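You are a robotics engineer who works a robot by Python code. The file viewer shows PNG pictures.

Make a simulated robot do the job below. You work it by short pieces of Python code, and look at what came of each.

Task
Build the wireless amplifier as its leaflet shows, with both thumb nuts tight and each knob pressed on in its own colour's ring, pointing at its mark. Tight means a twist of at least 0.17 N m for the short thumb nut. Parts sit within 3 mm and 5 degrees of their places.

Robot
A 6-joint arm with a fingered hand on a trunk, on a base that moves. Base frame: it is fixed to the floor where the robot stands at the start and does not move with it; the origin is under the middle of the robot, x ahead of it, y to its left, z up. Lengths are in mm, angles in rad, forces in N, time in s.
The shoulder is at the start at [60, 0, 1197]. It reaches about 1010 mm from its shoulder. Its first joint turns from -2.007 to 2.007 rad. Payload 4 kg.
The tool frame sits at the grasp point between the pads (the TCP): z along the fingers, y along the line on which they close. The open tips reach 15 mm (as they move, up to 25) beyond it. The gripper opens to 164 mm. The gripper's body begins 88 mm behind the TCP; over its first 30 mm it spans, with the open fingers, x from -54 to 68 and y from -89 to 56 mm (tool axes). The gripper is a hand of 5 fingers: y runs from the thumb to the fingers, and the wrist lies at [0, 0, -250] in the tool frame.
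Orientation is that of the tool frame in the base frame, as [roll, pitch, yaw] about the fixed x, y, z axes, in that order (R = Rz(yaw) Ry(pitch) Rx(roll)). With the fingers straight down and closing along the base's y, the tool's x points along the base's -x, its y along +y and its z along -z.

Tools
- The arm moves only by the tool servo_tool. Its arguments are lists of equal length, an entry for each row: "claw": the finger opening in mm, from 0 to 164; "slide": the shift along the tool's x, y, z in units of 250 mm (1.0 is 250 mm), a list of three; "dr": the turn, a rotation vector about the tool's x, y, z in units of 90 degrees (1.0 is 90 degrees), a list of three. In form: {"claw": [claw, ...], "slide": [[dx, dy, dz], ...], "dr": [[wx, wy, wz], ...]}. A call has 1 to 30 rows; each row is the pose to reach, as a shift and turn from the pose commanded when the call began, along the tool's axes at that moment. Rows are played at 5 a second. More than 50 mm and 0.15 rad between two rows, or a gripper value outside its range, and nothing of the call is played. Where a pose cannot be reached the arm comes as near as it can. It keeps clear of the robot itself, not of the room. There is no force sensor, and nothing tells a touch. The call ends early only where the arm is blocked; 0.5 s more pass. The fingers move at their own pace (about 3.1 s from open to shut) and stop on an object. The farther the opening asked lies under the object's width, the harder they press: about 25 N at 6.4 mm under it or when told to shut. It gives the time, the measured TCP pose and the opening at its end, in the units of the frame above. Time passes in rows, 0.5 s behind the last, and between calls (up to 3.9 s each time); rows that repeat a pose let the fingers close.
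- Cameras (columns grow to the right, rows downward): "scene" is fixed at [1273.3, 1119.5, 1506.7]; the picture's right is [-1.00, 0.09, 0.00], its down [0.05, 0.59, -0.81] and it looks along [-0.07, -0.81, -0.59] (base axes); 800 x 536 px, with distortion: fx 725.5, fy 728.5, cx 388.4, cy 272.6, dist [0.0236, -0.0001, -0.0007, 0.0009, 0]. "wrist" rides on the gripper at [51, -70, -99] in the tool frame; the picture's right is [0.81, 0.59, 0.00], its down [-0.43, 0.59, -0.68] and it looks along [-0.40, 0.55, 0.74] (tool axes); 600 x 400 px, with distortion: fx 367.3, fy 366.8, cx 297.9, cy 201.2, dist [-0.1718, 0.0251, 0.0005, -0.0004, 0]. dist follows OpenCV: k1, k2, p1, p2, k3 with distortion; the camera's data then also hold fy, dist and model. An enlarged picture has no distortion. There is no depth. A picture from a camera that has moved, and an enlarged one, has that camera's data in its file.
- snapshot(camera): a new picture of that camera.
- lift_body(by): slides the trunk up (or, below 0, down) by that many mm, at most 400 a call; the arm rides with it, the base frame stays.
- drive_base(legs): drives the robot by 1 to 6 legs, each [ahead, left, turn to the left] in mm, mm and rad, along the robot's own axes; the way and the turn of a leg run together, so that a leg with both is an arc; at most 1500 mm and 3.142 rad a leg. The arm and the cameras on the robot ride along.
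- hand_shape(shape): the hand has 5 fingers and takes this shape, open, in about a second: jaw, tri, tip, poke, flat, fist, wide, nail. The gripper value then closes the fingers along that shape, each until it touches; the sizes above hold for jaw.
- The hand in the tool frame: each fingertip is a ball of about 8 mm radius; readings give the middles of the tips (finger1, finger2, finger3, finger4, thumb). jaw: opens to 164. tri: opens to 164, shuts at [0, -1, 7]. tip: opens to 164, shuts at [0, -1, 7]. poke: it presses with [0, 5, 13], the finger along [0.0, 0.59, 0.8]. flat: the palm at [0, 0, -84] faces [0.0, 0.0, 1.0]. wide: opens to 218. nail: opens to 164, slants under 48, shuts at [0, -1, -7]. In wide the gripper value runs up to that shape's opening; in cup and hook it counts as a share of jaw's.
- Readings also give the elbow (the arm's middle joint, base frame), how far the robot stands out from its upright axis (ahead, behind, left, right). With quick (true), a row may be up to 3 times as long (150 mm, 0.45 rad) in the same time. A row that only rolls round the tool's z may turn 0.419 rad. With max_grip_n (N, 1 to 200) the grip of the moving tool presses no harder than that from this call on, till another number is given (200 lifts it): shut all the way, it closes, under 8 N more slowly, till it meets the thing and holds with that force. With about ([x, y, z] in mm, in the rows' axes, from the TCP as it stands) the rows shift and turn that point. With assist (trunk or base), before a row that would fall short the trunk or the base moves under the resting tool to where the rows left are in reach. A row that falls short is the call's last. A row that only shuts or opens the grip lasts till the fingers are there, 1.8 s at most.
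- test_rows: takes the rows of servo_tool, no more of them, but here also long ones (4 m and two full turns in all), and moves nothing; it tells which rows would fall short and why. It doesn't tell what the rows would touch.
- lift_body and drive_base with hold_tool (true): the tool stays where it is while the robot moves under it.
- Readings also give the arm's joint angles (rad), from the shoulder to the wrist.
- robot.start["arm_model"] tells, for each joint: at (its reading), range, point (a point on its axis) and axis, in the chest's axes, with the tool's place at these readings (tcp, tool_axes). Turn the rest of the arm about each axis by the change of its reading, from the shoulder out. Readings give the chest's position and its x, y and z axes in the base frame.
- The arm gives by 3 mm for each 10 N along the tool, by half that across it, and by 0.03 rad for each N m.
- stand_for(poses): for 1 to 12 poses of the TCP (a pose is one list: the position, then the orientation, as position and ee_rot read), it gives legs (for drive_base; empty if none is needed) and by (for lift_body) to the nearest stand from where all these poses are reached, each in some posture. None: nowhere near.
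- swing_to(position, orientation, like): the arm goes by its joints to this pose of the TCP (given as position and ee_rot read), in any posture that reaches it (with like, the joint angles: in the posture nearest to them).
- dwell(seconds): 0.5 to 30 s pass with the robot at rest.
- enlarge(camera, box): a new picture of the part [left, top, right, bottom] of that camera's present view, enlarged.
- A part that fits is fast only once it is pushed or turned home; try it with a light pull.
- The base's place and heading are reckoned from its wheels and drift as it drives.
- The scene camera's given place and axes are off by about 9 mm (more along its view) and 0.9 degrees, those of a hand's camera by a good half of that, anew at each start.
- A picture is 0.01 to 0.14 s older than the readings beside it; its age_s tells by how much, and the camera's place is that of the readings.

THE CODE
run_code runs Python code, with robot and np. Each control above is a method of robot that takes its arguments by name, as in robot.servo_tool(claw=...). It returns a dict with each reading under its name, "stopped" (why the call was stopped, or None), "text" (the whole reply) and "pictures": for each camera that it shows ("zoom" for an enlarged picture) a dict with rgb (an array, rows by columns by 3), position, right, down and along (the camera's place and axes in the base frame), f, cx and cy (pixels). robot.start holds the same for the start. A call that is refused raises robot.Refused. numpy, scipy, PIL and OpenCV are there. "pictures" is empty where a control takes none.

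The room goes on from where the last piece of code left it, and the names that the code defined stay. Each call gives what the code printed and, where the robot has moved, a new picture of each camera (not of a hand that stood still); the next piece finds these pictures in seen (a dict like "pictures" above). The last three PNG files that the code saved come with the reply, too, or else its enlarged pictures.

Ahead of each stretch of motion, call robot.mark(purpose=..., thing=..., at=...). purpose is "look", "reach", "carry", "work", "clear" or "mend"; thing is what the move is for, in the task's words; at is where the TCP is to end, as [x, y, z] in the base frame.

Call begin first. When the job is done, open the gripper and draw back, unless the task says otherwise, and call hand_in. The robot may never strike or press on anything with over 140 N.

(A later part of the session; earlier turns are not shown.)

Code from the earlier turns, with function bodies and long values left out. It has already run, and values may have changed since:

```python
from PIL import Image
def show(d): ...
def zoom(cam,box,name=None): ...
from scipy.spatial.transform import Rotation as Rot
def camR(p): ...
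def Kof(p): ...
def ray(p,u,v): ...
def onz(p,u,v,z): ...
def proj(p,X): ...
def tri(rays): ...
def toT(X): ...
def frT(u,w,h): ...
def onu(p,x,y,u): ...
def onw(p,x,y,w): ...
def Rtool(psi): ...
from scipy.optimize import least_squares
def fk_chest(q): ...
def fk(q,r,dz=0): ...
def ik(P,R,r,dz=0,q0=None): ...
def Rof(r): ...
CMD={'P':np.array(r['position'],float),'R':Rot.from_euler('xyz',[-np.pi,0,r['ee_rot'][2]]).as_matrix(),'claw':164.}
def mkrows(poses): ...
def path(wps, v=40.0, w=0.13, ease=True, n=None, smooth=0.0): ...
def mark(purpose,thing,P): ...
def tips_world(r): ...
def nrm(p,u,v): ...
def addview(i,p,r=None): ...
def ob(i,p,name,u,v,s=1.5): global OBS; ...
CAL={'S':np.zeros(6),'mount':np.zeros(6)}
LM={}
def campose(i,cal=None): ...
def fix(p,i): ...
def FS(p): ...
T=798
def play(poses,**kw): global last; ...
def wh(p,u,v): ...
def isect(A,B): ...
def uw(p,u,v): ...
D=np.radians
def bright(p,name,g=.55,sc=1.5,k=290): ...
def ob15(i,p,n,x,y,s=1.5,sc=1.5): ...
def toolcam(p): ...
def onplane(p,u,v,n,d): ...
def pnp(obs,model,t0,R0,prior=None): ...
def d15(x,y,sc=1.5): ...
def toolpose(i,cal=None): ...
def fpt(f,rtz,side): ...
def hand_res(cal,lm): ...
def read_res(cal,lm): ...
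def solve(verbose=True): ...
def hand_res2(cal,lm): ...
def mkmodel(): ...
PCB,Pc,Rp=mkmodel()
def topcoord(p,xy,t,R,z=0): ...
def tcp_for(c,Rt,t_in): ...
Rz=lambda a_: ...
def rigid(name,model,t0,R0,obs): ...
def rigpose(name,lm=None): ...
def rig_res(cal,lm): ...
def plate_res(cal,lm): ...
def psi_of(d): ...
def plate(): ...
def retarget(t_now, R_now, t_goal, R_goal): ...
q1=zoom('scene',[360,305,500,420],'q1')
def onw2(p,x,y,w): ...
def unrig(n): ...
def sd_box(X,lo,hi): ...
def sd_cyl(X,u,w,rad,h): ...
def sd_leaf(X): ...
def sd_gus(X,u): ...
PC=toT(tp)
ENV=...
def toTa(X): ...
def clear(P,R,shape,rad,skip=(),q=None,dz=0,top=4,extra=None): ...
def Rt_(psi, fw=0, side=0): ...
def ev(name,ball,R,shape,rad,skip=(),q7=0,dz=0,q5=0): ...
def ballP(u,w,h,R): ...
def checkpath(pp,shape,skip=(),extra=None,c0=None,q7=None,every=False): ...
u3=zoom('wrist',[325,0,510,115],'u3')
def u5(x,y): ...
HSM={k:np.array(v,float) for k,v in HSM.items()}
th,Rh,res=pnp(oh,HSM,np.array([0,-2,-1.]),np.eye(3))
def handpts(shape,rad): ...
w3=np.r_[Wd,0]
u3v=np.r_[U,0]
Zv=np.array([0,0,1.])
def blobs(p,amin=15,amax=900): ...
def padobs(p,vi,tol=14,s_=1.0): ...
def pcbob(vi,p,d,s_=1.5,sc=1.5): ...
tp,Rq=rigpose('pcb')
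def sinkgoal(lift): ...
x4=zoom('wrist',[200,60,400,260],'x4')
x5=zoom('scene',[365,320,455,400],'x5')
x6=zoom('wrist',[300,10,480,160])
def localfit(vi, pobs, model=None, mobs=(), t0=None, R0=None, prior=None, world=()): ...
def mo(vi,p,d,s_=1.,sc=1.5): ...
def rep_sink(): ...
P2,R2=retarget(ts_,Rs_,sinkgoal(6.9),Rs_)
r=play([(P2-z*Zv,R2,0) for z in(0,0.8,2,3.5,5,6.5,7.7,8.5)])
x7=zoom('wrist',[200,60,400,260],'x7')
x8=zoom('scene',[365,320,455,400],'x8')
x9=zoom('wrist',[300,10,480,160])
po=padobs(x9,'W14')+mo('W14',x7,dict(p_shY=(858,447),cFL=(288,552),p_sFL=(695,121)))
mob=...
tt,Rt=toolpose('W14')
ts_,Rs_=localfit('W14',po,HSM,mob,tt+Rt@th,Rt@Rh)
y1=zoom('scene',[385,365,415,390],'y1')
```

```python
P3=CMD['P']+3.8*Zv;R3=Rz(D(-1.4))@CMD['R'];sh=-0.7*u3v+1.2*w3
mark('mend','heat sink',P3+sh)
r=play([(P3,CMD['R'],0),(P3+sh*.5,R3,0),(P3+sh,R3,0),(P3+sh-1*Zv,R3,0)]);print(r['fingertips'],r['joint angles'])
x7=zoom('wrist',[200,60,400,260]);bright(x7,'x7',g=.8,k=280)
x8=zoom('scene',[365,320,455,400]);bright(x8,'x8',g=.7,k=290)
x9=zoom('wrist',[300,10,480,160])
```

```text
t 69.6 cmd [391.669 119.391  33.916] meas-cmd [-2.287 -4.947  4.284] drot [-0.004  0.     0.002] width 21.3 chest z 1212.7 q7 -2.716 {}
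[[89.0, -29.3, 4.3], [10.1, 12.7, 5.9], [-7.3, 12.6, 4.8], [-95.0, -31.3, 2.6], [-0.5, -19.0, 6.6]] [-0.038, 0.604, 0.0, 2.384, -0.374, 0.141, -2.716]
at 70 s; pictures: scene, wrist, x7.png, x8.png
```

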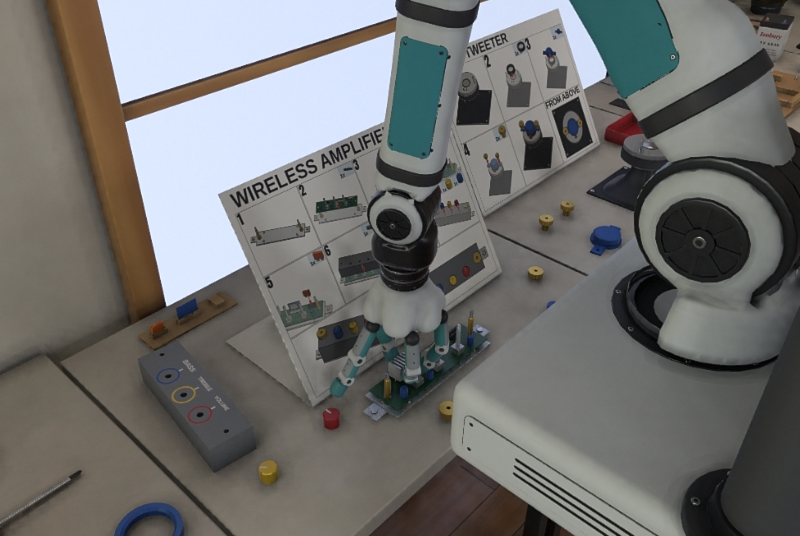

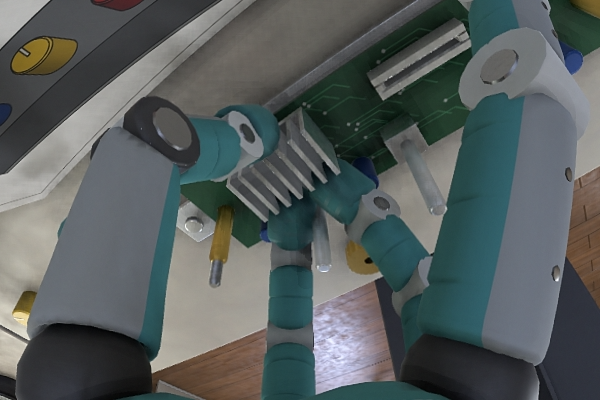

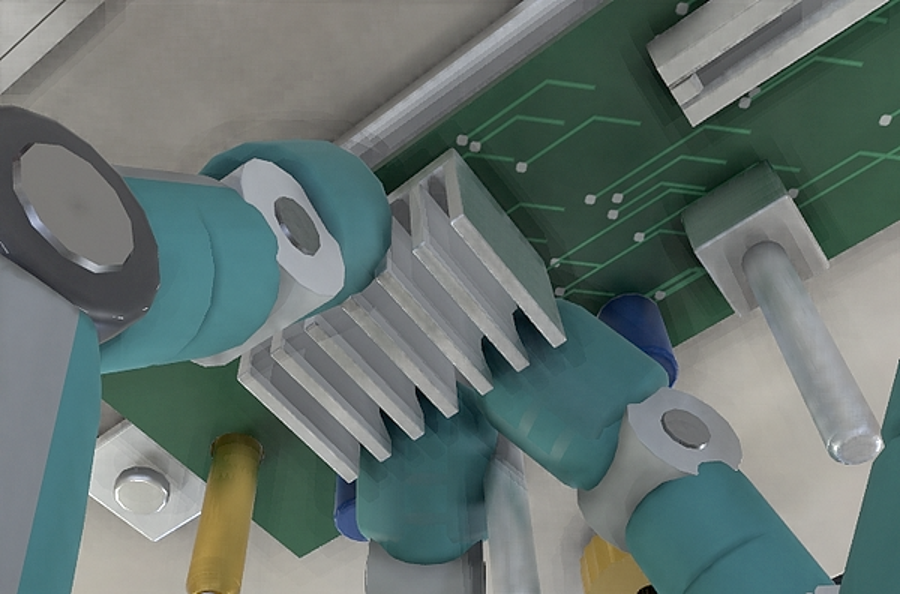

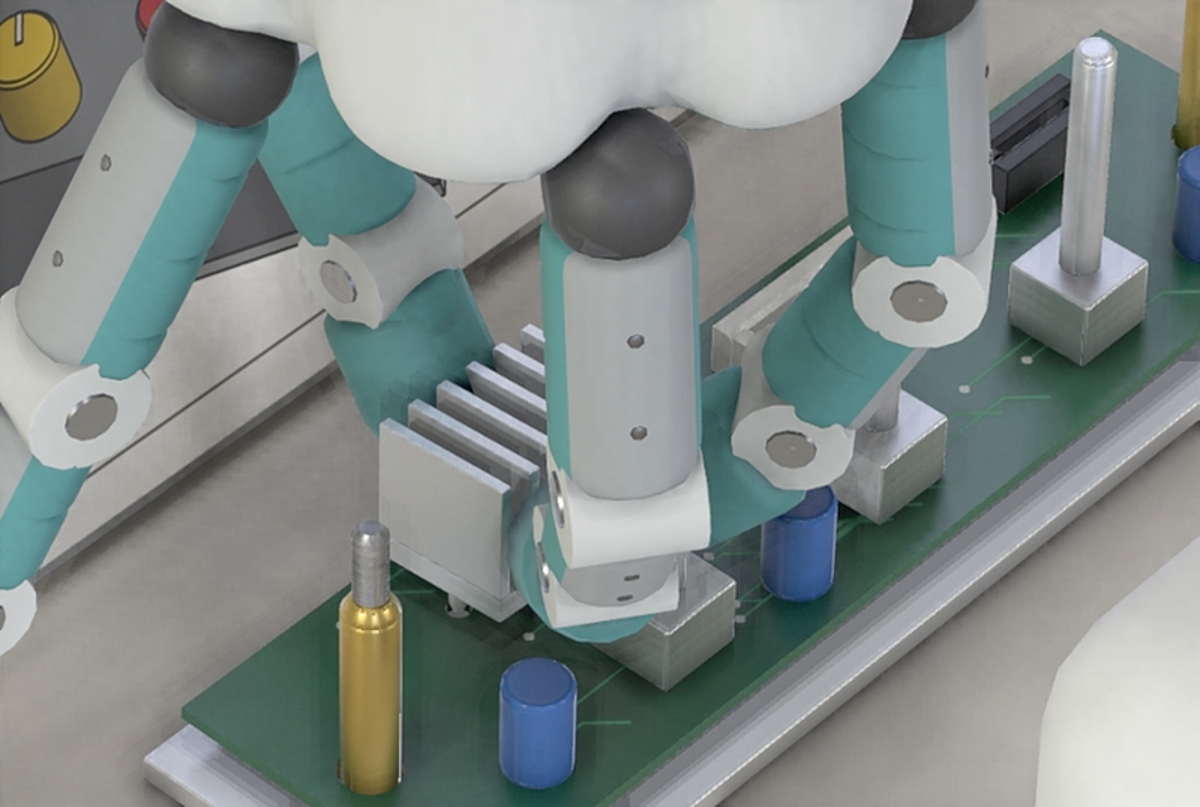

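```python
addview('W15',x7,r)
po=padobs(x9,'W15')+mo('W15',x7,dict(p_shY=(858,450),cFL=(302,558),p_sFL=(693,127)))
mob=mo('W15',x7,dict(TFL=(463,213),TBL=(566,340),TFR=(237,380),TBR=(349,484),BFL=(452,149)))+mo('S',x8,dict(TFR=(379,423),TBR=(503,495),BFR=(379,547),BBR=(500,623)),1.2)
tt,Rt=toolpose('W15')
ts_,Rs_=localfit('W15',po,HSM,mob,tt+Rt@th,Rt@Rh)
rep_sink();tt,Rt=toolpose('W15')
print('tips in pcb',(np.array(r['fingertips'])@Rt.T+tt-tp)@Rq)
y1=zoom('scene',[385,365,415,390]);Image.fromarray(y1['rgb'][150:450,200:650]).resize((1350,900),Image.BICUBIC).point(lambda x:min(255,int((x/255)**.6*300))).save('y1.png')
```

```text
pads 11 of 15 shift [2.678 6.652]
view [ 0.369 -0.783  0.181] [-0.075 -2.018  0.368] res [-0.1  0.1  0.3  0.1  0.4 -0.   0.3 -0.   0.3  0.   0.3 -0.1  0.2  0.1  0.2  0.7 -0.5 -0.8  0.2 -0.2  0.   0.5  0.1 -0.6 -2.5  0.1 -1.  -0.1 -0.   1.4  0.
  0.   0.3  0.  -0.1 -0.5 -0.2 -0.9  1.  -0.1 -0.3 -1.4 -0.1  2.6 -0.5 -0.4]
sink in pcb [ 42.138  13.701 -26.331] [ 2.979  4.064 -0.757]
pins [array([58.062, 12.085,  0.365]), array([30.134, 12.403,  2.359])] [57.96  11.927  0.   ] [29.997 11.87   0.   ]
tips in pcb [[-46.482  37.833 -25.514]
 [ 32.85   -2.851 -18.945]
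 [ 50.279  -2.501 -19.186]
 [137.325  42.724 -18.163]
 [ 42.934  29.021 -18.529]]
at 70 s; pictures: y1.png
```

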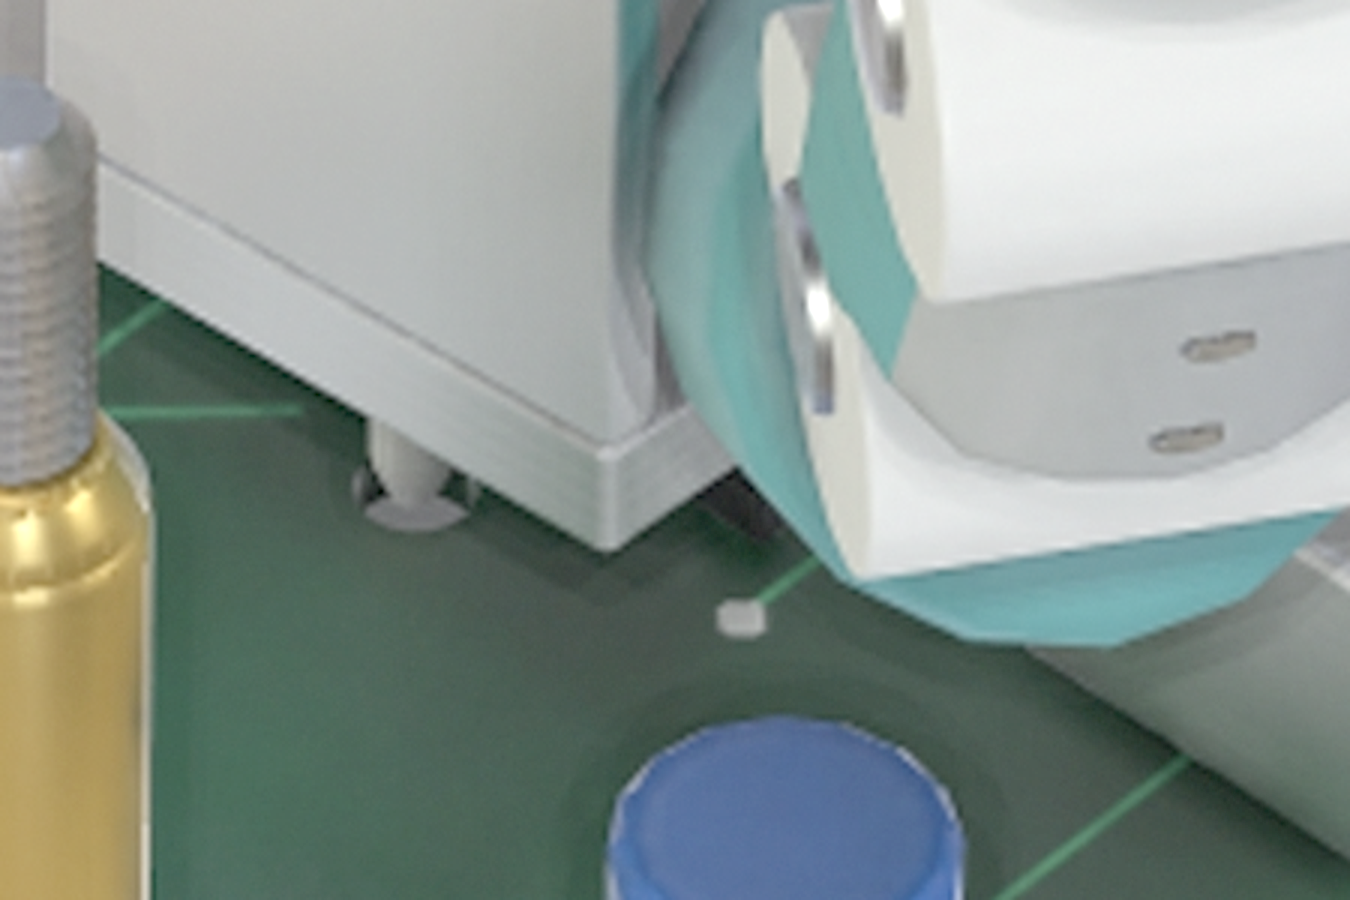

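```python
P4=CMD['P']+1.0*Zv;R4=CMD['R']
mark('clear','heat sink',P4)
r=play([(P4,R4,25.),(P4,R4,29.),(P4+0.8*Zv,R4,31.)]);print(r['fingertips'],r['joint angles'])
x7=zoom('wrist',[200,60,400,260]);bright(x7,'x7',g=.8,k=280)
x8=zoom('scene',[365,320,455,400]);bright(x8,'x8',g=.7,k=290)
x9=zoom('wrist',[300,10,480,160])
```

```text
t 71.1 cmd [391.669 119.391  35.716] meas-cmd [-2.391 -2.824  3.884] drot [-0.002  0.001  0.002] width 32.4 chest z 1210.8 q7 -2.717 {}
[[93.1, -29.8, 3.3], [13.4, 18.7, 6.1], [-11.4, 17.4, 3.9], [-98.0, -31.8, 0.6], [-0.4, -24.0, 5.6]] [-0.037, 0.6, 0.0, 2.384, -0.372, 0.14, -2.717]
at 71 s; pictures: scene, wrist, x7.png, x8.png
```

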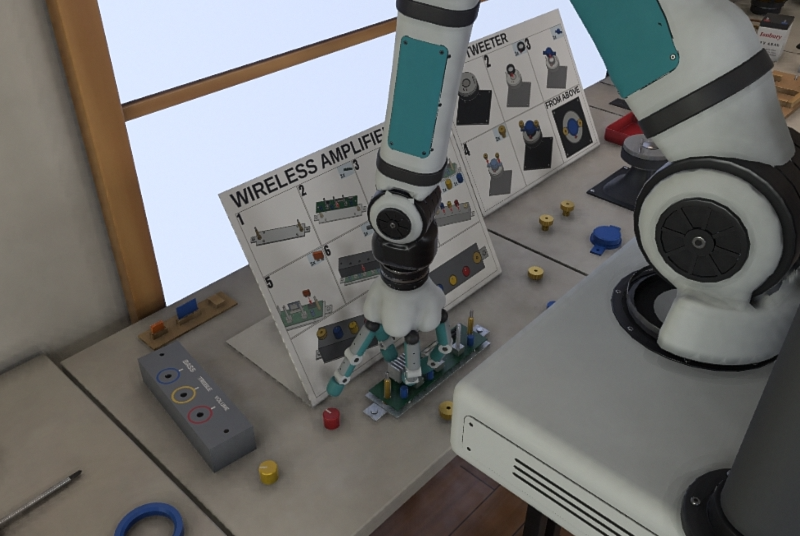

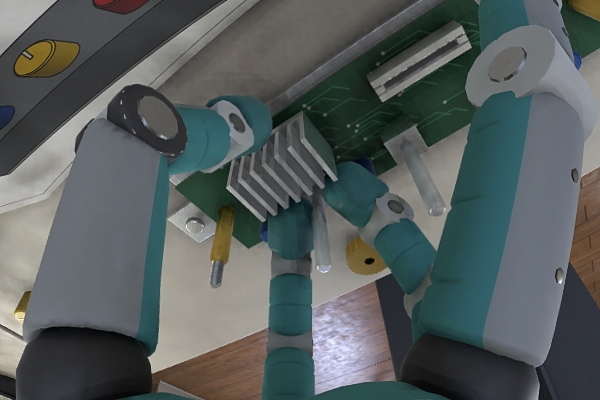

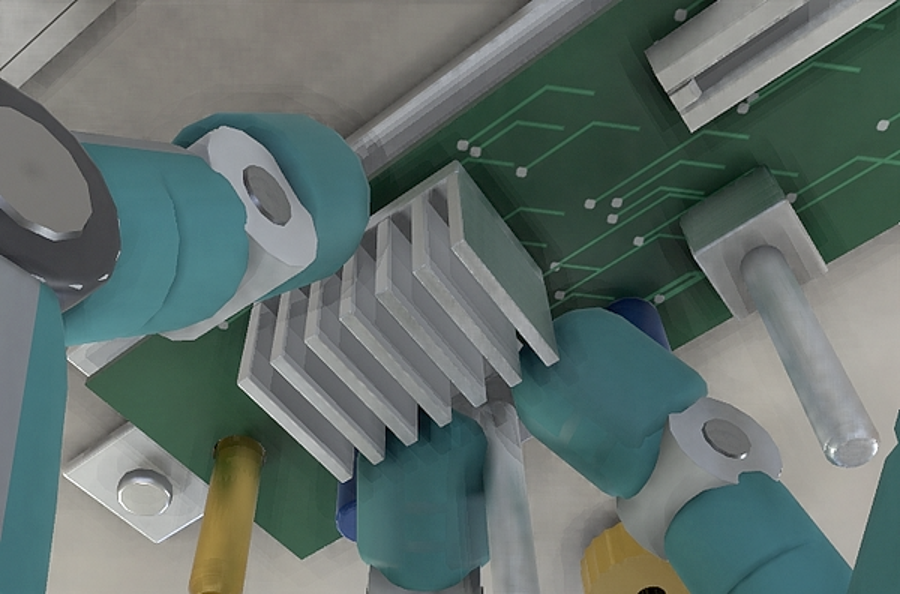

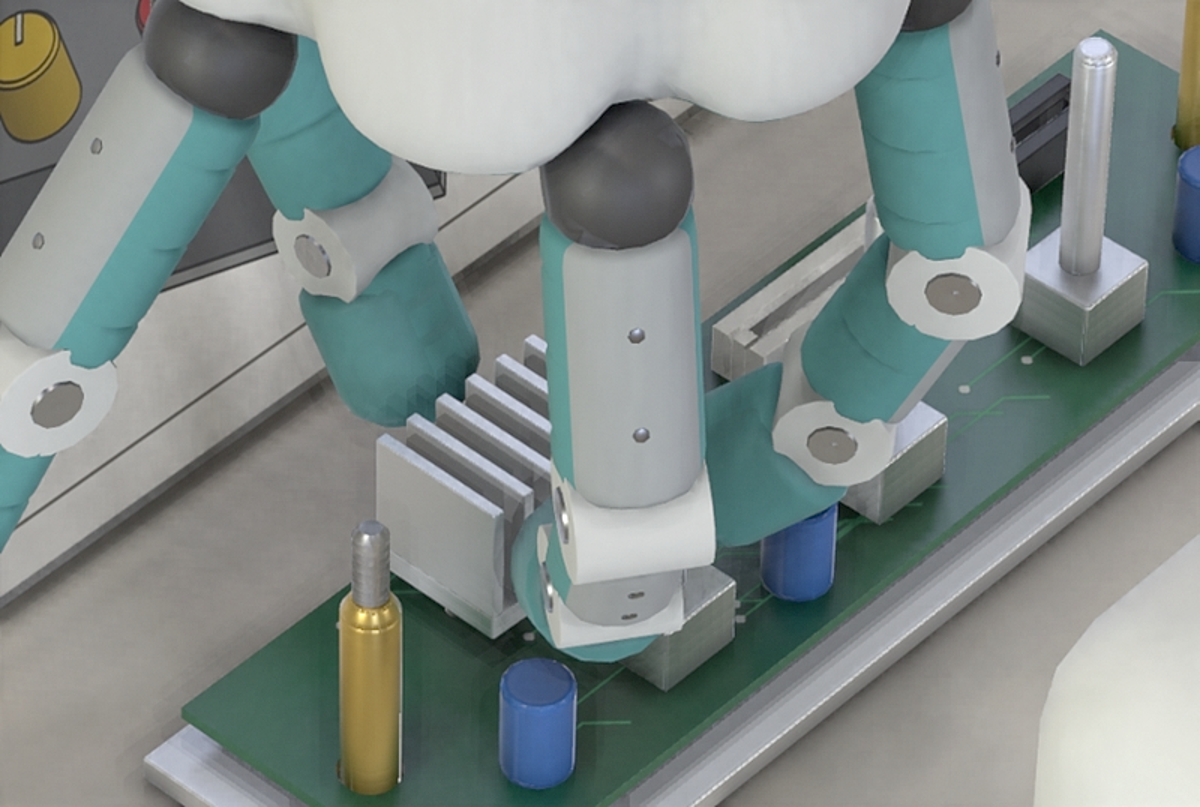

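```python
addview('W16',x7,r)
po=padobs(x9,'W16')+mo('W16',x7,dict(p_shY=(853,453),cFL=(305,561),p_sFL=(691,132),cBL=(85,384)))
mob=mo('W16',x7,dict(TFL=(464,238),TBL=(559,360),TFR=(237,383),TBR=(341,484),BFL=(457,160)))+mo('S',x8,dict(TFR=(376,438),TBR=(496,518),BFR=(378,560),BBR=(494,639)),1.2)
tt,Rt=toolpose('W16')
ts_,Rs_=localfit('W16',po,HSM,mob,tt+Rt@th,Rt@Rh)
rep_sink();tt,Rt=toolpose('W16')
print('tips in pcb',(np.array(r['fingertips'])@Rt.T+tt-tp)@Rq,'off',toT(CMD['P'])-toT(tt))
```

```text
pads 11 of 13 shift [-4.007 -0.835]
view [-0.775 -0.064  0.493] [ 0.461 -1.363  0.407] res [ 0.  -0.2  0.2 -0.1  0.4  0.1  0.3 -0.1  0.1 -0.   0.2 -0.   0.   0.1  0.3  0.4 -0.5 -0.5  0.1 -0.   0.1  0.4  0.5 -0.4 -3.5 -1.2 -0.7  0.3 -0.3  1.  -0.1
  0.5  0.1 -0.1  0.   0.1  0.5 -0.6  0.1  0.   0.7  0.5 -0.7 -0.9 -0.3  0.4 -0.3 -0.2]
sink in pcb [ 43.848  12.435 -25.38 ] [0.99  0.791 1.337]
pins [array([58.232, 12.288,  2.223]), array([30.243, 11.631,  2.604])] [57.96  11.927  0.   ] [29.997 11.87   0.   ]
tips in pcb [[-51.13   39.066 -27.365]
 [ 29.07   -8.019 -19.419]
 [ 53.925  -6.369 -20.47 ]
 [139.826  44.146 -21.007]
 [ 42.228  34.874 -20.45 ]] off [ 2.106  2.944 -3.306]
at 71 s; pictures: none, as the robot has not moved
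```

```python
OFF=frT(2.1,3.6,-2.3)-frT(0,0,0)
def pcbP(x,y,hgt): return tp+Rq@np.array([x,y,-hgt])
def ballW(X,R): return X-R@np.array([0,0,7.])+OFF
R5=Rt_(180.3,0,2.5)
Pa=ballW(pcbP(44,13,40),R5)
mark('work','heat sink',Pa-14*Zv)
pp=[(CMD['P']+6*Zv+1.5*w3,R5,31.),(Pa-5*Zv,R5,31.),(Pa,R5,24.),(Pa,R5,13.),(Pa-1*Zv,R5,4.),(Pa-3*Zv,R5,4.)]+[(Pa-z*Zv,R5,4.) for z in(5.5,8,10.5,12.5,14)]
r=play(pp,max_grip_n=200);print(r['fingertips'],r['joint angles'])
x7=zoom('wrist',[200,60,400,260]);bright(x7,'x7',g=.8,k=280)
x8=zoom('scene',[365,320,455,400]);bright(x8,'x8',g=.7,k=290)
x9=zoom('wrist',[300,10,480,160])
```

```text
t 75.1 cmd [393.528 122.298  44.324] meas-cmd [-1.529 -3.798  8.576] drot [ 0.002 -0.001  0.005] width 3.8 chest z 1211.7 q7 -2.894 {}
[[112.3, -36.3, -9.7], [7.2, 6.6, 6.1], [-6.3, 5.8, 5.6], [-110.8, -36.0, -9.0], [-0.6, -7.7, 5.9]] [-0.037, 0.565, 0.0, 2.37, -0.202, 0.213, -2.894]
at 75 s; pictures: scene, wrist, x7.png, x8.png
```

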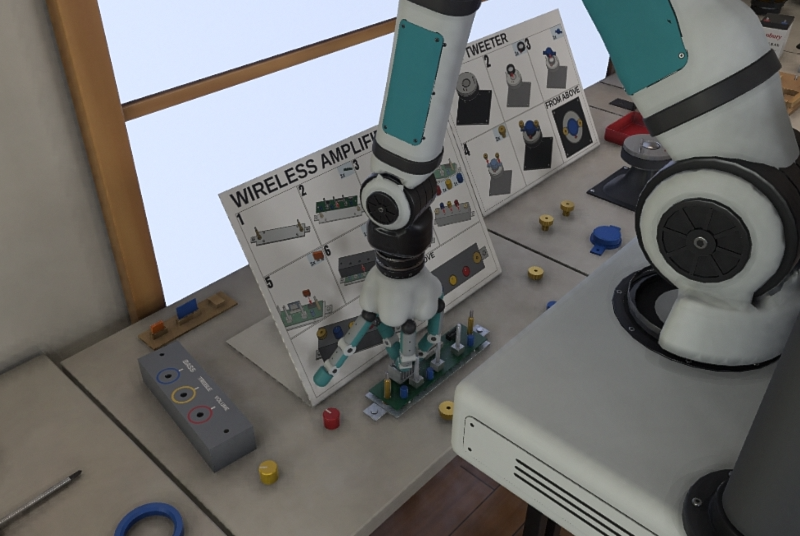

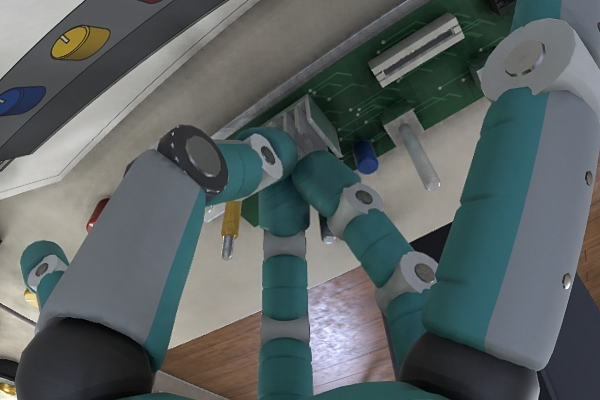

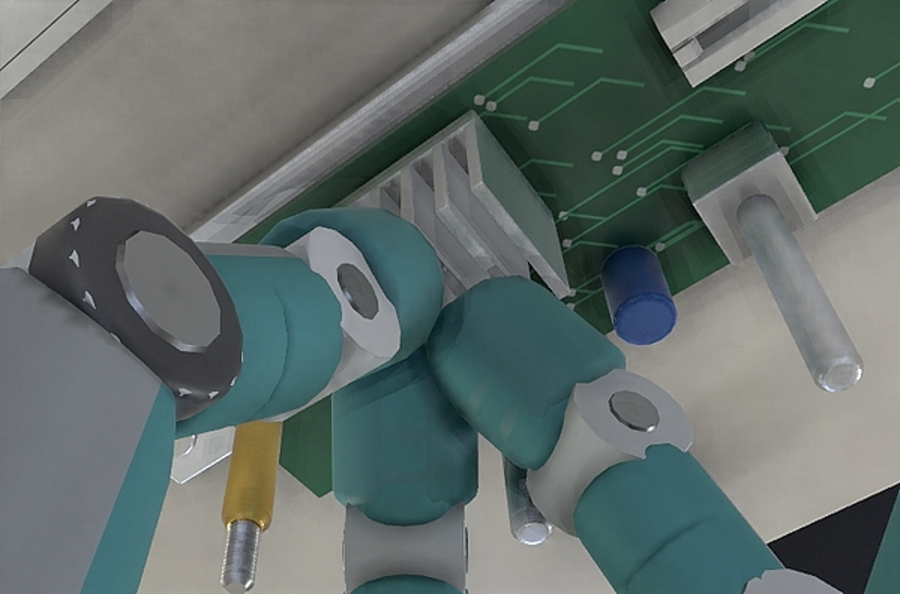

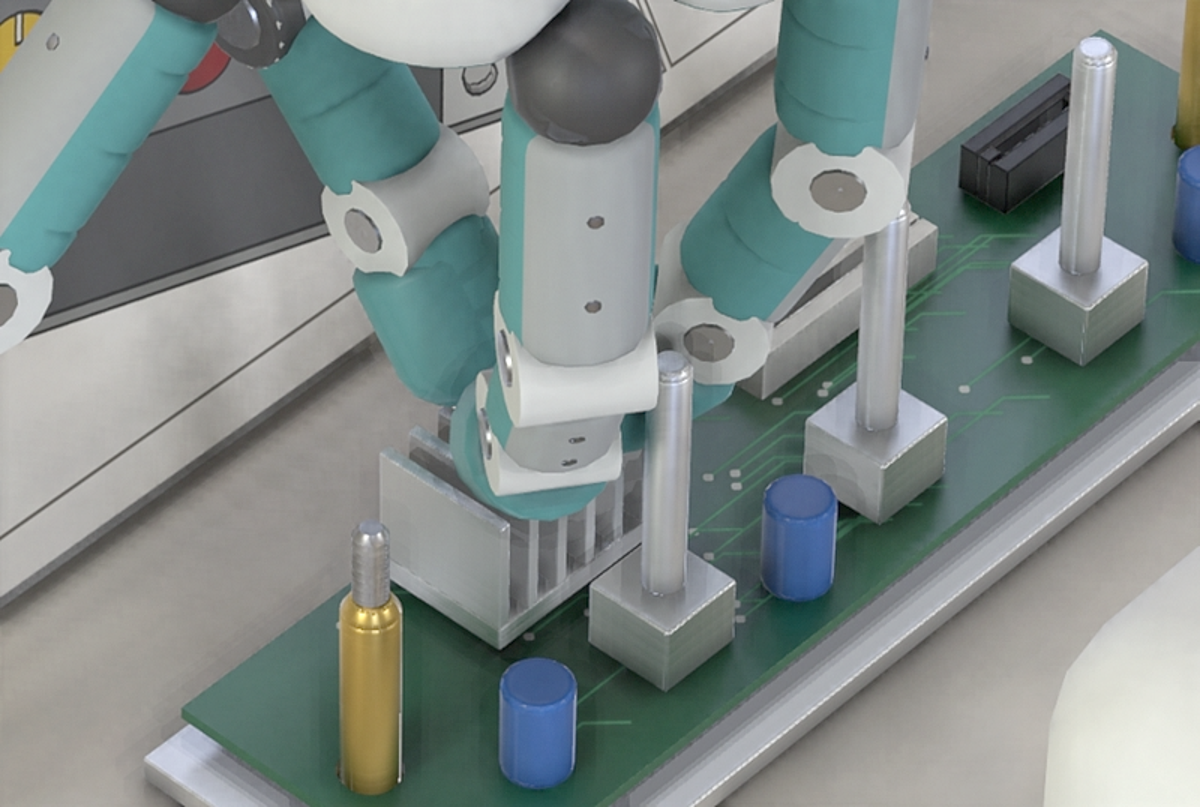

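```python
addview('W17',x7,r)
po=padobs(x9,'W17')+mo('W17',x7,dict(p_shY=(842,377),cFL=(319,497),p_sFL=(693,88),p_shB=(533,533)))
mob=mo('W17',x7,dict(TFL=(482,178),TBL=(570,292),BFL=(471,109)))+mo('S',x8,dict(TFR=(379,452),TBR=(502,526),BFR=(380,573),BBR=(500,650)),1.2)
ts_,Rs_=localfit('W17',po,HSM,mob,ts_,Rs_)
rep_sink();tt,Rt=toolpose('W17')
print('tips in pcb',(np.array(r['fingertips'])@Rt.T+tt-tp)@Rq,'off',toT(CMD['P'])-toT(tt))
# chip thickness from the earlier scene picture
Q1=FS(q1);Image.fromarray(q1['rgb'][280:370,215:335]).resize((1200,900),Image.BICUBIC).point(lambda x:min(255,int((x/255)**.5*300))).save('chip.png')
for z in(0,-1,-2): print(z,((proj(Q1,[tp+Rq@np.array([53,3,z]),tp+Rq@np.array([53,21,z])])-[215,280]+.5)*10).ravel())
```

```text
pads 12 of 19 shift [ 0.085 -0.104]
view [0.183 0.024 0.212] [0.247 0.896 0.512] res [ 0.1 -0.   0.4 -0.   0.3 -0.1  0.3 -0.1  0.2  0.   0.2 -0.   0.2  0.1  0.2  0.5 -0.2 -0.6  0.1 -0.2  0.  -0.3  0.2  0.6 -0.4  0.4 -1.   0.5 -0.8 -0.2 -0.5
 -0.5 -0.3  0.5  0.1 -0.9  0.2  0.3  0.6 -0.2 -0.6  0.3  0.2  0.4 -0.2 -0.6]
sink in pcb [ 43.853  12.127 -23.818] [ 1.143  0.932 -0.336]
pins [array([58.301, 11.491,  3.744]), array([30.305, 11.65 ,  4.201])] [57.96  11.927  0.   ] [29.997 11.87   0.   ]
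tips in pcb [[-67.09   48.567 -53.961]
 [ 37.533   6.376 -33.713]
 [ 51.036   7.273 -33.624]
 [155.766  49.854 -43.582]
 [ 45.231  20.731 -33.542]] off [ 1.462  3.566 -8.786]
0 [604.41  783.654 148.805 485.568]
-1 [604.896 758.498 149.019 460.491]
-2 [605.382 733.313 149.234 435.386]
at 75 s; pictures: chip.png
```

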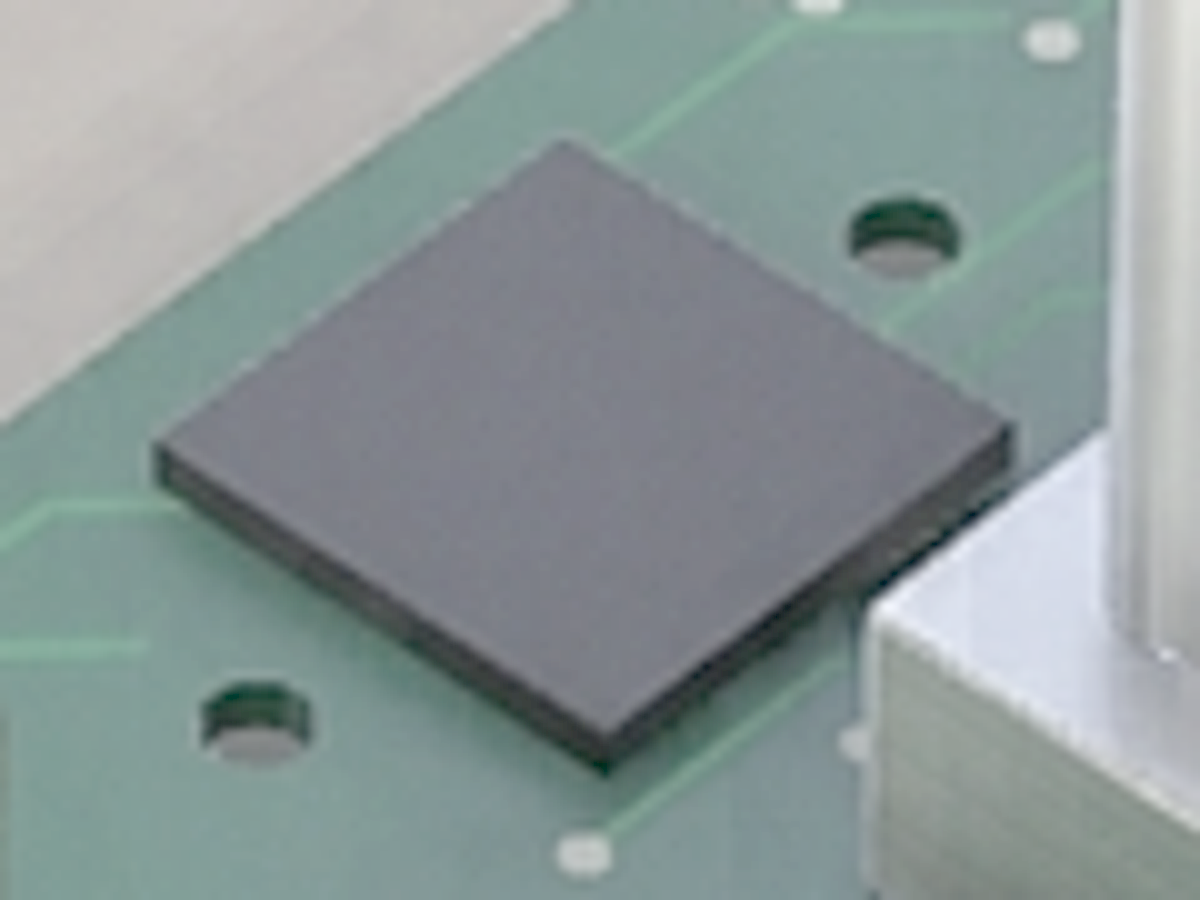

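```python
ts0=ts_.copy()
Pb=ballW(pcbP(44,11.5,21.5),R5)
mark('work','heat sink',Pb+2.5*Zv)
pp=[(Pa-4*Zv,R5,4.),(Pa-3*Zv,R5,15.),(Pa-3*Zv,R5,26.),(Pa-6*Zv,R5,33.),(Pb+5*Zv,R5,33.),(Pb,R5,33.),(Pb,R5,0.),(Pb,R5,0.)]
r=play(pp,max_grip_n=4);print(r['fingertips'])
r=play([(Pb+1.5*Zv,R5,0.),(Pb+3*Zv,R5,0.)]);print(r['fingertips'])
x8=zoom('scene',[365,320,455,400]);bright(x8,'x8',g=.7,k=290)
```

```text
t 78.5 cmd [393.511 120.808  39.824] meas-cmd [-2.276 -5.547  3.976] drot [-0.004  0.001  0.003] width 20.1 chest z 1211.7 q7 -2.864 {}
[[102.1, -32.7, -1.2], [11.0, 15.4, 6.3], [-10.5, 16.1, 6.9], [-104.0, -34.1, -3.2], [-0.1, -17.8, 6.6]]
t 79.1 cmd [393.511 120.808  42.824] meas-cmd [-2.125 -4.984  2.476] drot [-0.003  0.001  0.003] width 19.6 chest z 1211.6 q7 -2.869 {}
[[96.7, -32.8, 1.0], [11.0, 15.4, 6.3], [-10.5, 16.1, 6.9], [-104.0, -34.1, -3.2], [-0.1, -17.8, 6.6]]
at 79 s; pictures: scene, wrist, x8.png
```

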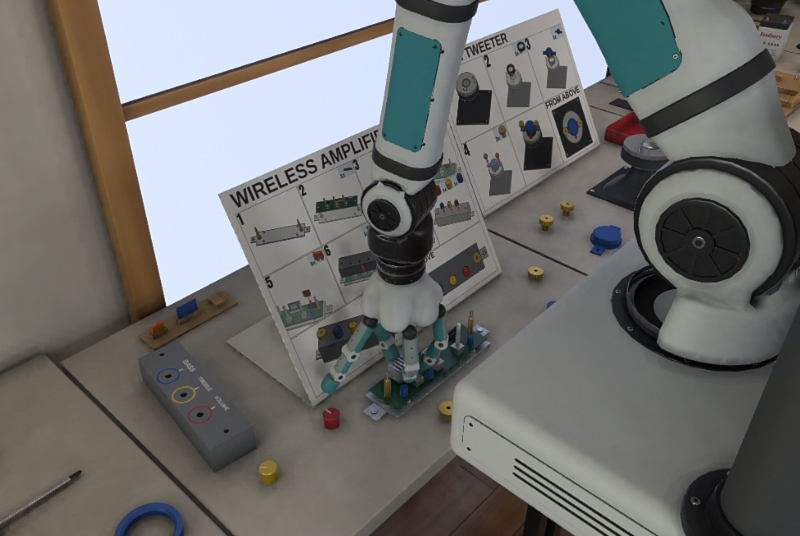

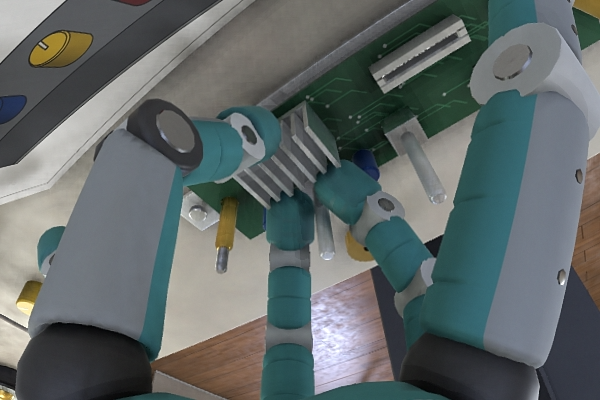

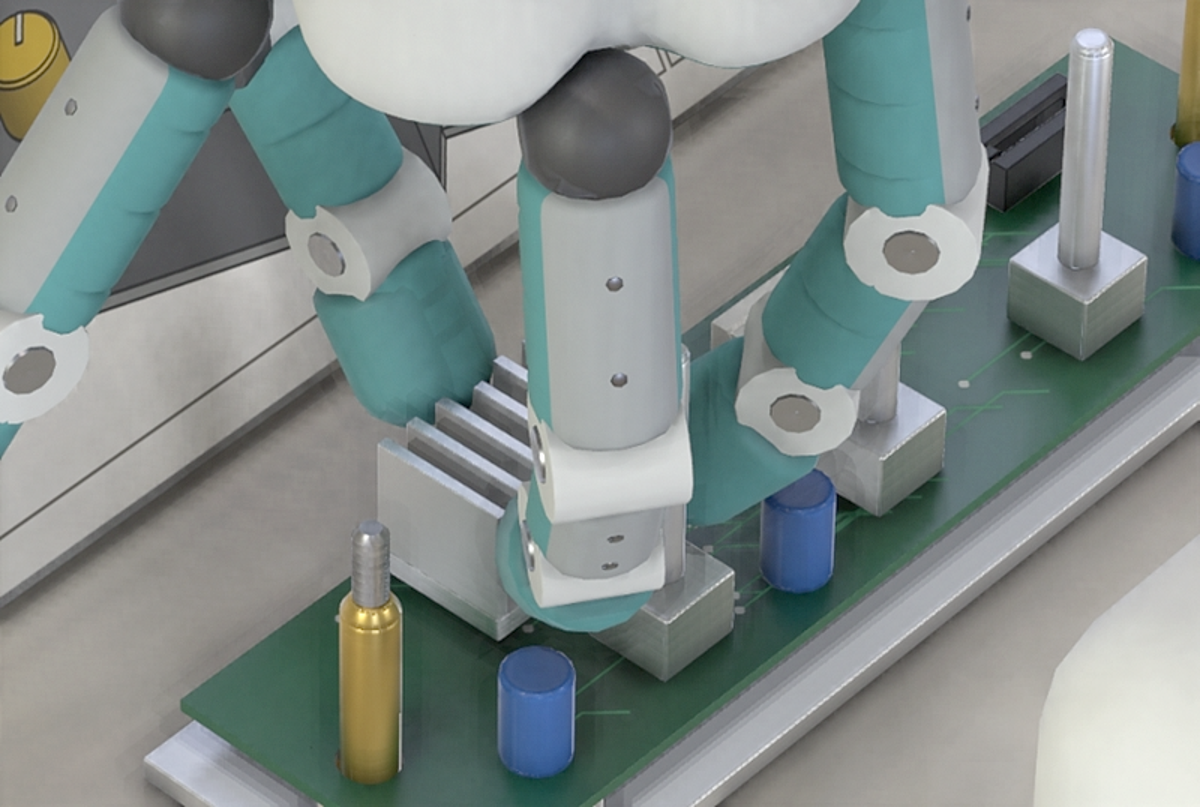

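```python
mark('clear','heat sink',Pb+40*Zv)
r=play([(Pb+0.5*Zv,R5,0.),(Pb+0.5*Zv,R5,33.),(Pb+8*Zv+1.5*w3,R5,33.),(Pb+24*Zv+2.5*w3,R5,33.)],max_grip_n=200)
for n in('sink_r',): ENV.pop(n)
ENV['sinkblock']=lambda X:sd_box(X,[460,433,0],[479,455,14])
ENV['sink']=lambda X:sd_box(X,[PC[0]+26,PC[1]+1,0],[PC[0]+62,PC[1]+23,37.1])
for n,du in(('potB',44),('potY',0),('potR',-44)): ENV[n]=(lambda X,du=du:sd_box(X,[PC[0]+du-6.6,PC[1]-18.6,0],[PC[0]+du+6.6,PC[1]-5.4,23.8]))
ENV['socket']=lambda X:sd_box(X,[PC[0]-39.3,PC[1]+9.4,0],[PC[0]-1.2,PC[1]+19,20.8])
ENV['holder']=lambda X:sd_box(X,[PC[0]-77.5,PC[1]+10,0],[PC[0]-55,PC[1]+18.7,20.8])
for n,du in(('cap1',22),('cap2',-70),('cap3',70)): ENV[n]=(lambda X,du=du:sd_cyl(X,PC[0]+du,PC[1]-14.5,4.2,26))
ENV['mod_r']=lambda X:sd_box(X,[503.5,442.5,0],[537.4,446.3,34.5])
mc=np.mean([toT(LM[n]) for n in('md_TFL','md_TBL','md_TFR','md_TBR')],0);mpsi=np.degrees(psi_of(LM['md_TFL']+LM['md_TBL']+LM['md_BFL']-LM['md_TFR']-LM['md_TBR']-LM['md_BFR']));print(mc,mpsi)
U3=fix(u3,'W10')
for hh in(33,32,31): print('shield',hh,toT(onz(U3,*d15(199,515),T+hh)),toT(onz(U3,*d15(389,390),T+hh)))
OFF=frT(3.0,4.2,-1.3)-frT(0,0,0)
Rm=Rt_(181,17,7);Pm=ballP(mc[0],mc[1]+1.0,mc[2]-7.5,Rm)
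wps=[(frT(398,122,150),Rt_(168,0,2),33),(frT(440,180,290),Rt_(160,4,4),30),(frT(495,300,330),Rt_(165,12,7),26),(frT(522,400,290),Rt_(175,17,7),22),(Pm+170*Zv-8*w3,Rm,20),(Pm+26*Zv,Rm,20)]
pp=path(wps,v=40,smooth=0.8)
checkpath(pp,'tri',every=True)
print(robot.test_rows(**mkrows(pp))['text'])
ev('mod pick',(mc[0],mc[1]+1,mc[2]-7.5),Rm,'tri2',18,q7=-2.6)
```

```text
t 81.2 cmd [393.511 123.308  63.824] meas-cmd [-2.978 -3.721  2.976] drot [-0.003  0.001  0.003] width 33.4 chest z 1211.7 q7 -2.923 {}
[520.568 443.028  34.674] 1.0575816174319044
shield 33 [508.755 446.207  33.   ] [528.282 445.935  33.   ]
shield 32 [508.694 446.738  32.   ] [528.366 446.465  32.   ]
shield 31 [508.633 447.27   31.   ] [528.451 446.994  31.   ]
0 [391. 119.  78.] 33 [-0.03  0.49  0.    2.39 -0.16  0.27 -2.91] 0.0 (6.5, 'shB', '22')
1 [393. 118. 107.] 33 [-0.04  0.39  0.    2.41 -0.12  0.35 -2.88] 0.0 (30.4, 'shB', '22')
2 [396. 120. 144.] 33 [-0.04  0.28  0.    2.41 -0.08  0.45 -2.82] 0.0 (55.5, 'leaflet', '42')
3 [404. 130. 180.] 32 [-0.07  0.19  0.    2.39 -0.08  0.54 -2.75] 0.0 (61.3, 'leaflet', '42')
4 [414. 144. 214.] 32 [-0.1   0.13  0.    2.35 -0.09  0.64 -2.69] 0.0 (63.4, 'leaflet', '42')
5 [424. 158. 248.] 31 [-0.13  0.08  0.    2.3  -0.1   0.72 -2.62] 0.0 (65.9, 'leaflet', '42')
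6 [435. 174. 279.] 30 [-0.16  0.05  0.    2.23 -0.11  0.8  -2.56] 0.0 (66.3, 'leaflet', '42')
7 [448. 200. 299.] 29 [-0.19  0.07  0.    2.15 -0.13  0.84 -2.52] 0.0 (61.2, 'leaflet', '42')
8 [463. 233. 310.] 28 [-0.22  0.13  0.    2.06 -0.17  0.85 -2.49] 0.0 (64.6, 'leaflet', '42')
9 [478. 266. 321.] 27 [-0.25  0.18  0.    1.96 -0.2   0.86 -2.46] 0.0 (52.5, 'leaflet', 'T2')
10 [492. 299. 325.] 26 [-0.27  0.25  0.    1.87 -0.23  0.86 -2.45] 0.0 (47.7, 'leaflet', '32')
11 [502. 333. 316.] 24 [-0.27  0.34  0.    1.78 -0.25  0.84 -2.49] 0.0 (30.0, 'leaflet', '32')
12 [511. 368. 302.] 23 [-0.28  0.43  0.    1.69 -0.27  0.82 -2.53] 0.0 (33.1, 'leaflet', '22')
13 [518. 396. 282.] 22 [-0.28  0.52  0.    1.61 -0.29  0.78 -2.57] 0.0 (35.9, 'leaflet', '21')
14 [520. 414. 250.] 21 [-0.27  0.61  0.    1.56 -0.3   0.75 -2.61] 0.0 (30.8, 'leaflet', '20')
15 [521. 428. 215.] 20 [-0.27  0.69  0.    1.52 -0.31  0.7  -2.64] 0.0 (26.1, 'bar', 'cam')
16 [521. 435. 178.] 20 [-0.26  0.77  0.    1.49 -0.33  0.66 -2.63] 0.0 (9.0, 'bar', 'cam')
17 [521. 438. 140.] 20 [-0.26  0.84  0.    1.47 -0.35  0.61 -2.6 ] 0.0 (10.7, 'bar', 'cam')
18 [521. 440. 102.] 20 [-0.26  0.91  0.    1.45 -0.38  0.56 -2.57] 0.0 (13.5, 'wall', 'cam')
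19 [521. 441.  73.] 20 [-0.26  0.97  0.    1.42 -0.4   0.53 -2.54] 0.0 (11.9, 'wall', 'cam')
20 [521. 442.  60.] 20 [-0.26  1.    0.    1.41 -0.41  0.51 -2.53] 0.0 (9.9, 'mod_r', '32')
rows 21 worst [((6.5, 'shB', '22'), 0), ((9.0, 'bar', 'cam'), 16), ((9.9, 'mod_r', '32'), 20)] end q [-0.26  1.    0.    1.41 -0.41  0.51 -2.53]
every row is in reach
fingertips at the last pose, as now bent (base frame): [[1468.0, 167.0, 892.0], [1501.0, 265.0, 849.0], [1523.0, 285.0, 844.0], [1631.0, 318.0, 866.0], [1543.0, 244.0, 859.0]]
mod pick q [-0.26  1.05  0.    1.38 -0.43  0.49 -2.51] 0.0 [(4.2, 'mod_r', '32'), (11.2, 'wall', 'cam'), (12.2, 'table', '32'), (13.4, 'fuse_r', '42ss')]
at 81 s; pictures: scene, wrist
```

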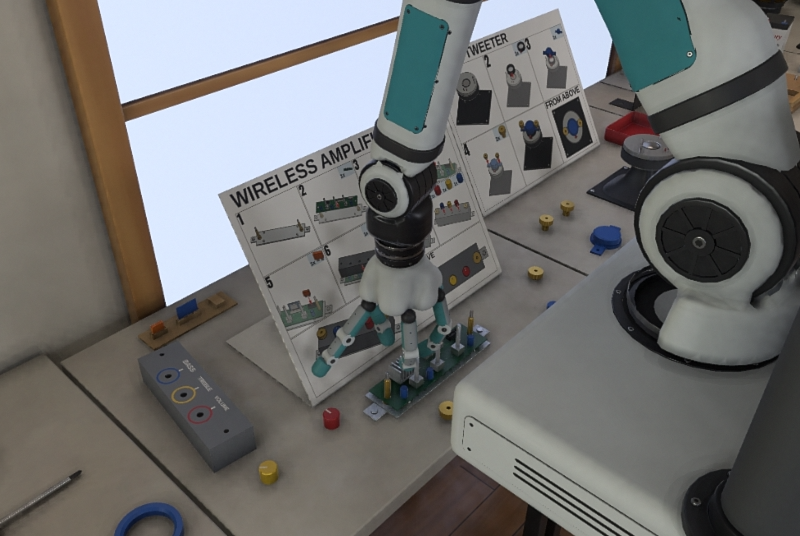

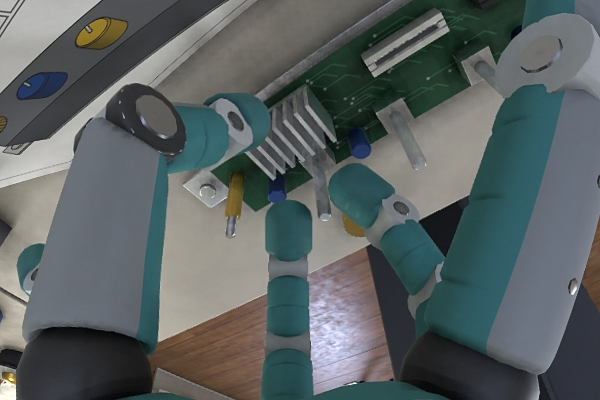

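```python
wps=[(frT(398,124,150),Rt_(168,0,2),33),(frT(440,180,290),Rt_(160,4,4),30),(frT(495,300,330),Rt_(165,12,7),26),(frT(522,398,290),Rt_(175,17,7),24),(Pm+150*Zv-14*w3,Rm,24),(Pm+26*Zv,Rm,24)]
pp=path(wps,v=40,smooth=0.8)
checkpath(pp,'tri')
mark('reach','wireless module',Pm)
r=play(pp);print(r['fingertips'],r['joint angles'])
y2=zoom('wrist',[170,50,430,250]);bright(y2,'y2',g=.7,k=290)
y3=zoom('scene',[110,230,260,360]);bright(y3,'y3',g=.8,k=280)
```

```text
rows 21 worst [((6.6, 'shB', '22'), 0), ((10.6, 'mod_r', '32'), 20), ((12.7, 'wall', 'cam'), 19)] end q [-0.26  1.    0.    1.41 -0.41  0.51 -2.53]
t 85.8 cmd [524.422 446.196  58.518] meas-cmd [-2.481 -3.168  3.182] drot [-0.003  0.004 -0.001] width 24.4 chest z 1211.5 q7 -2.527 {}
[[111.8, -36.0, -10.6], [11.5, 16.2, 6.6], [-12.1, 15.8, 6.3], [-112.9, -37.2, -11.1], [0.7, -19.4, 7.1]] [-0.26, 0.99, 0.0, 1.419, -0.412, 0.518, -2.527]
at 86 s; pictures: scene, wrist, y2.png, y3.png
```

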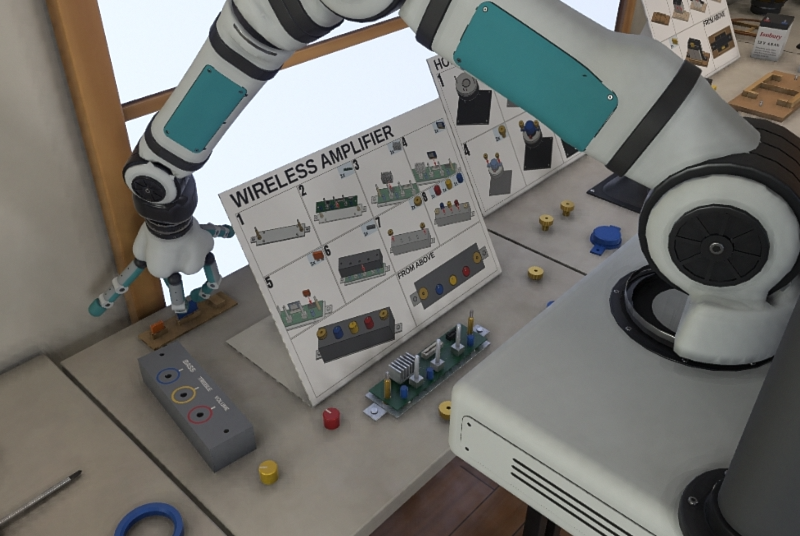

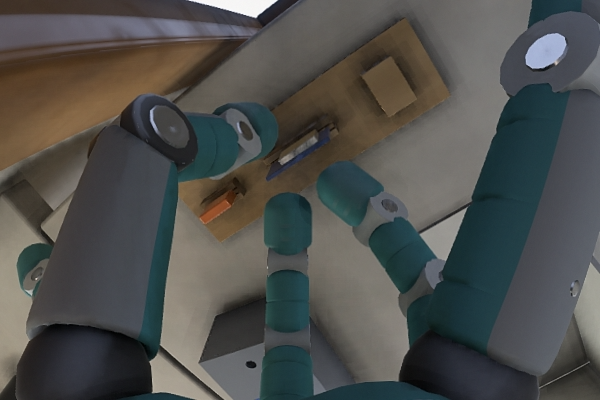

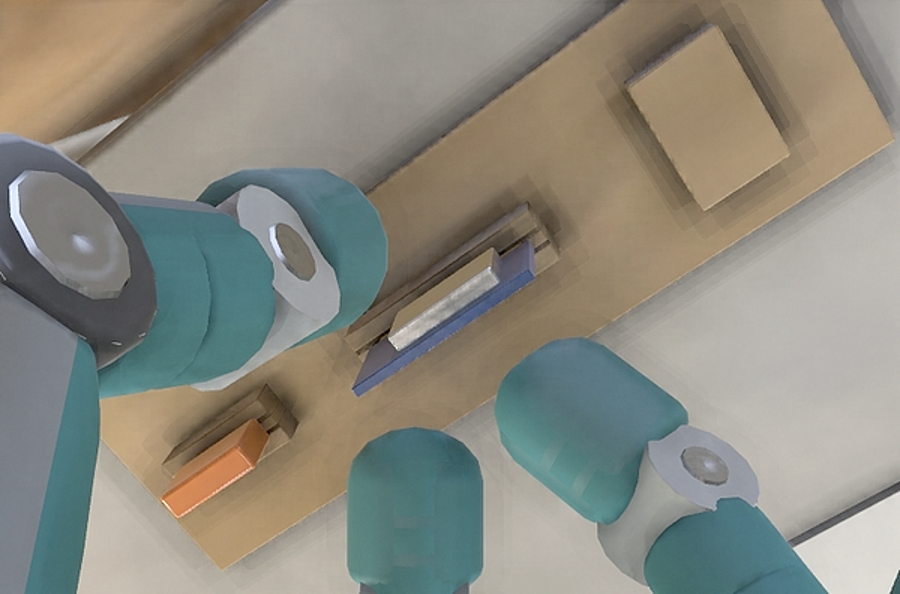

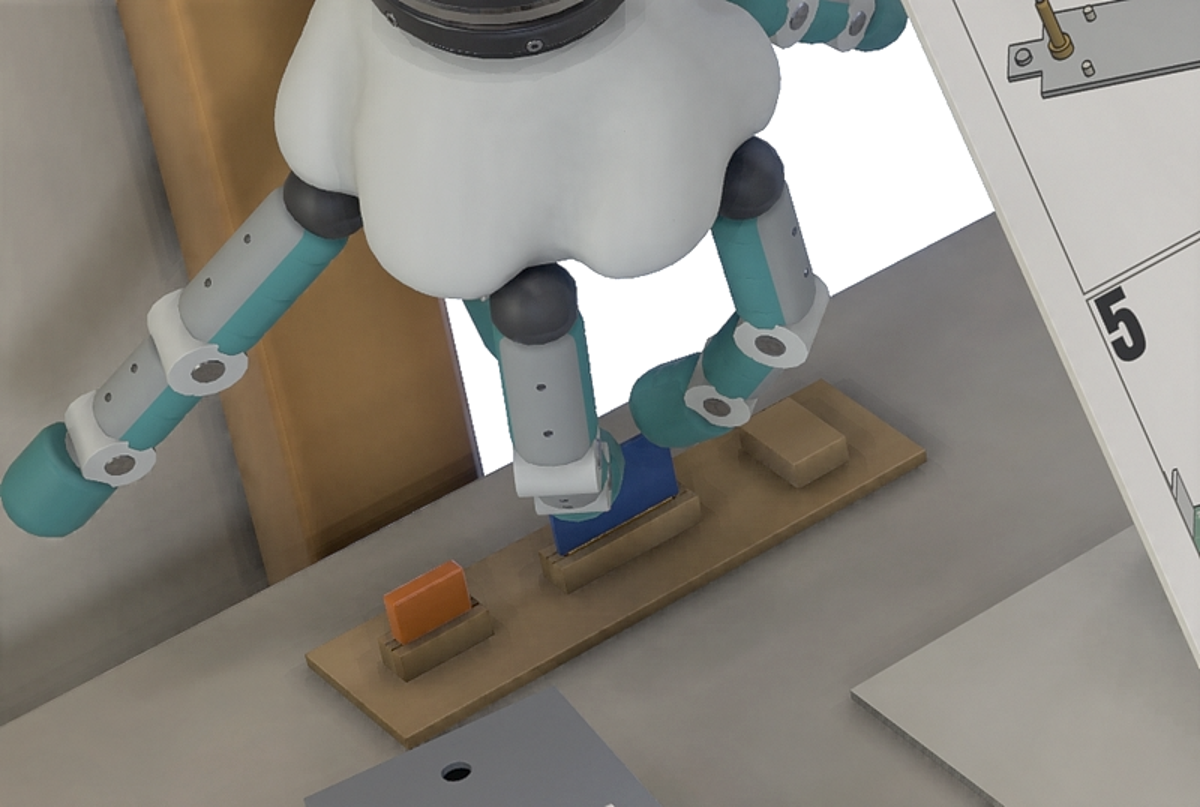

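```python
y4=zoom('wrist',[255,115,345,190]);bright(y4,'y4',g=.6,k=290)
y5=zoom('wrist',[185,170,255,235]);bright(y5,'y5',g=.6,k=290)
y6=zoom('scene',[143,315,178,343]);bright(y6,'y6',g=.6,k=290,sc=1)
addview('W18',y4,r)
```

```text
at 86 s; pictures: y4.png, y5.png, y6.png
```

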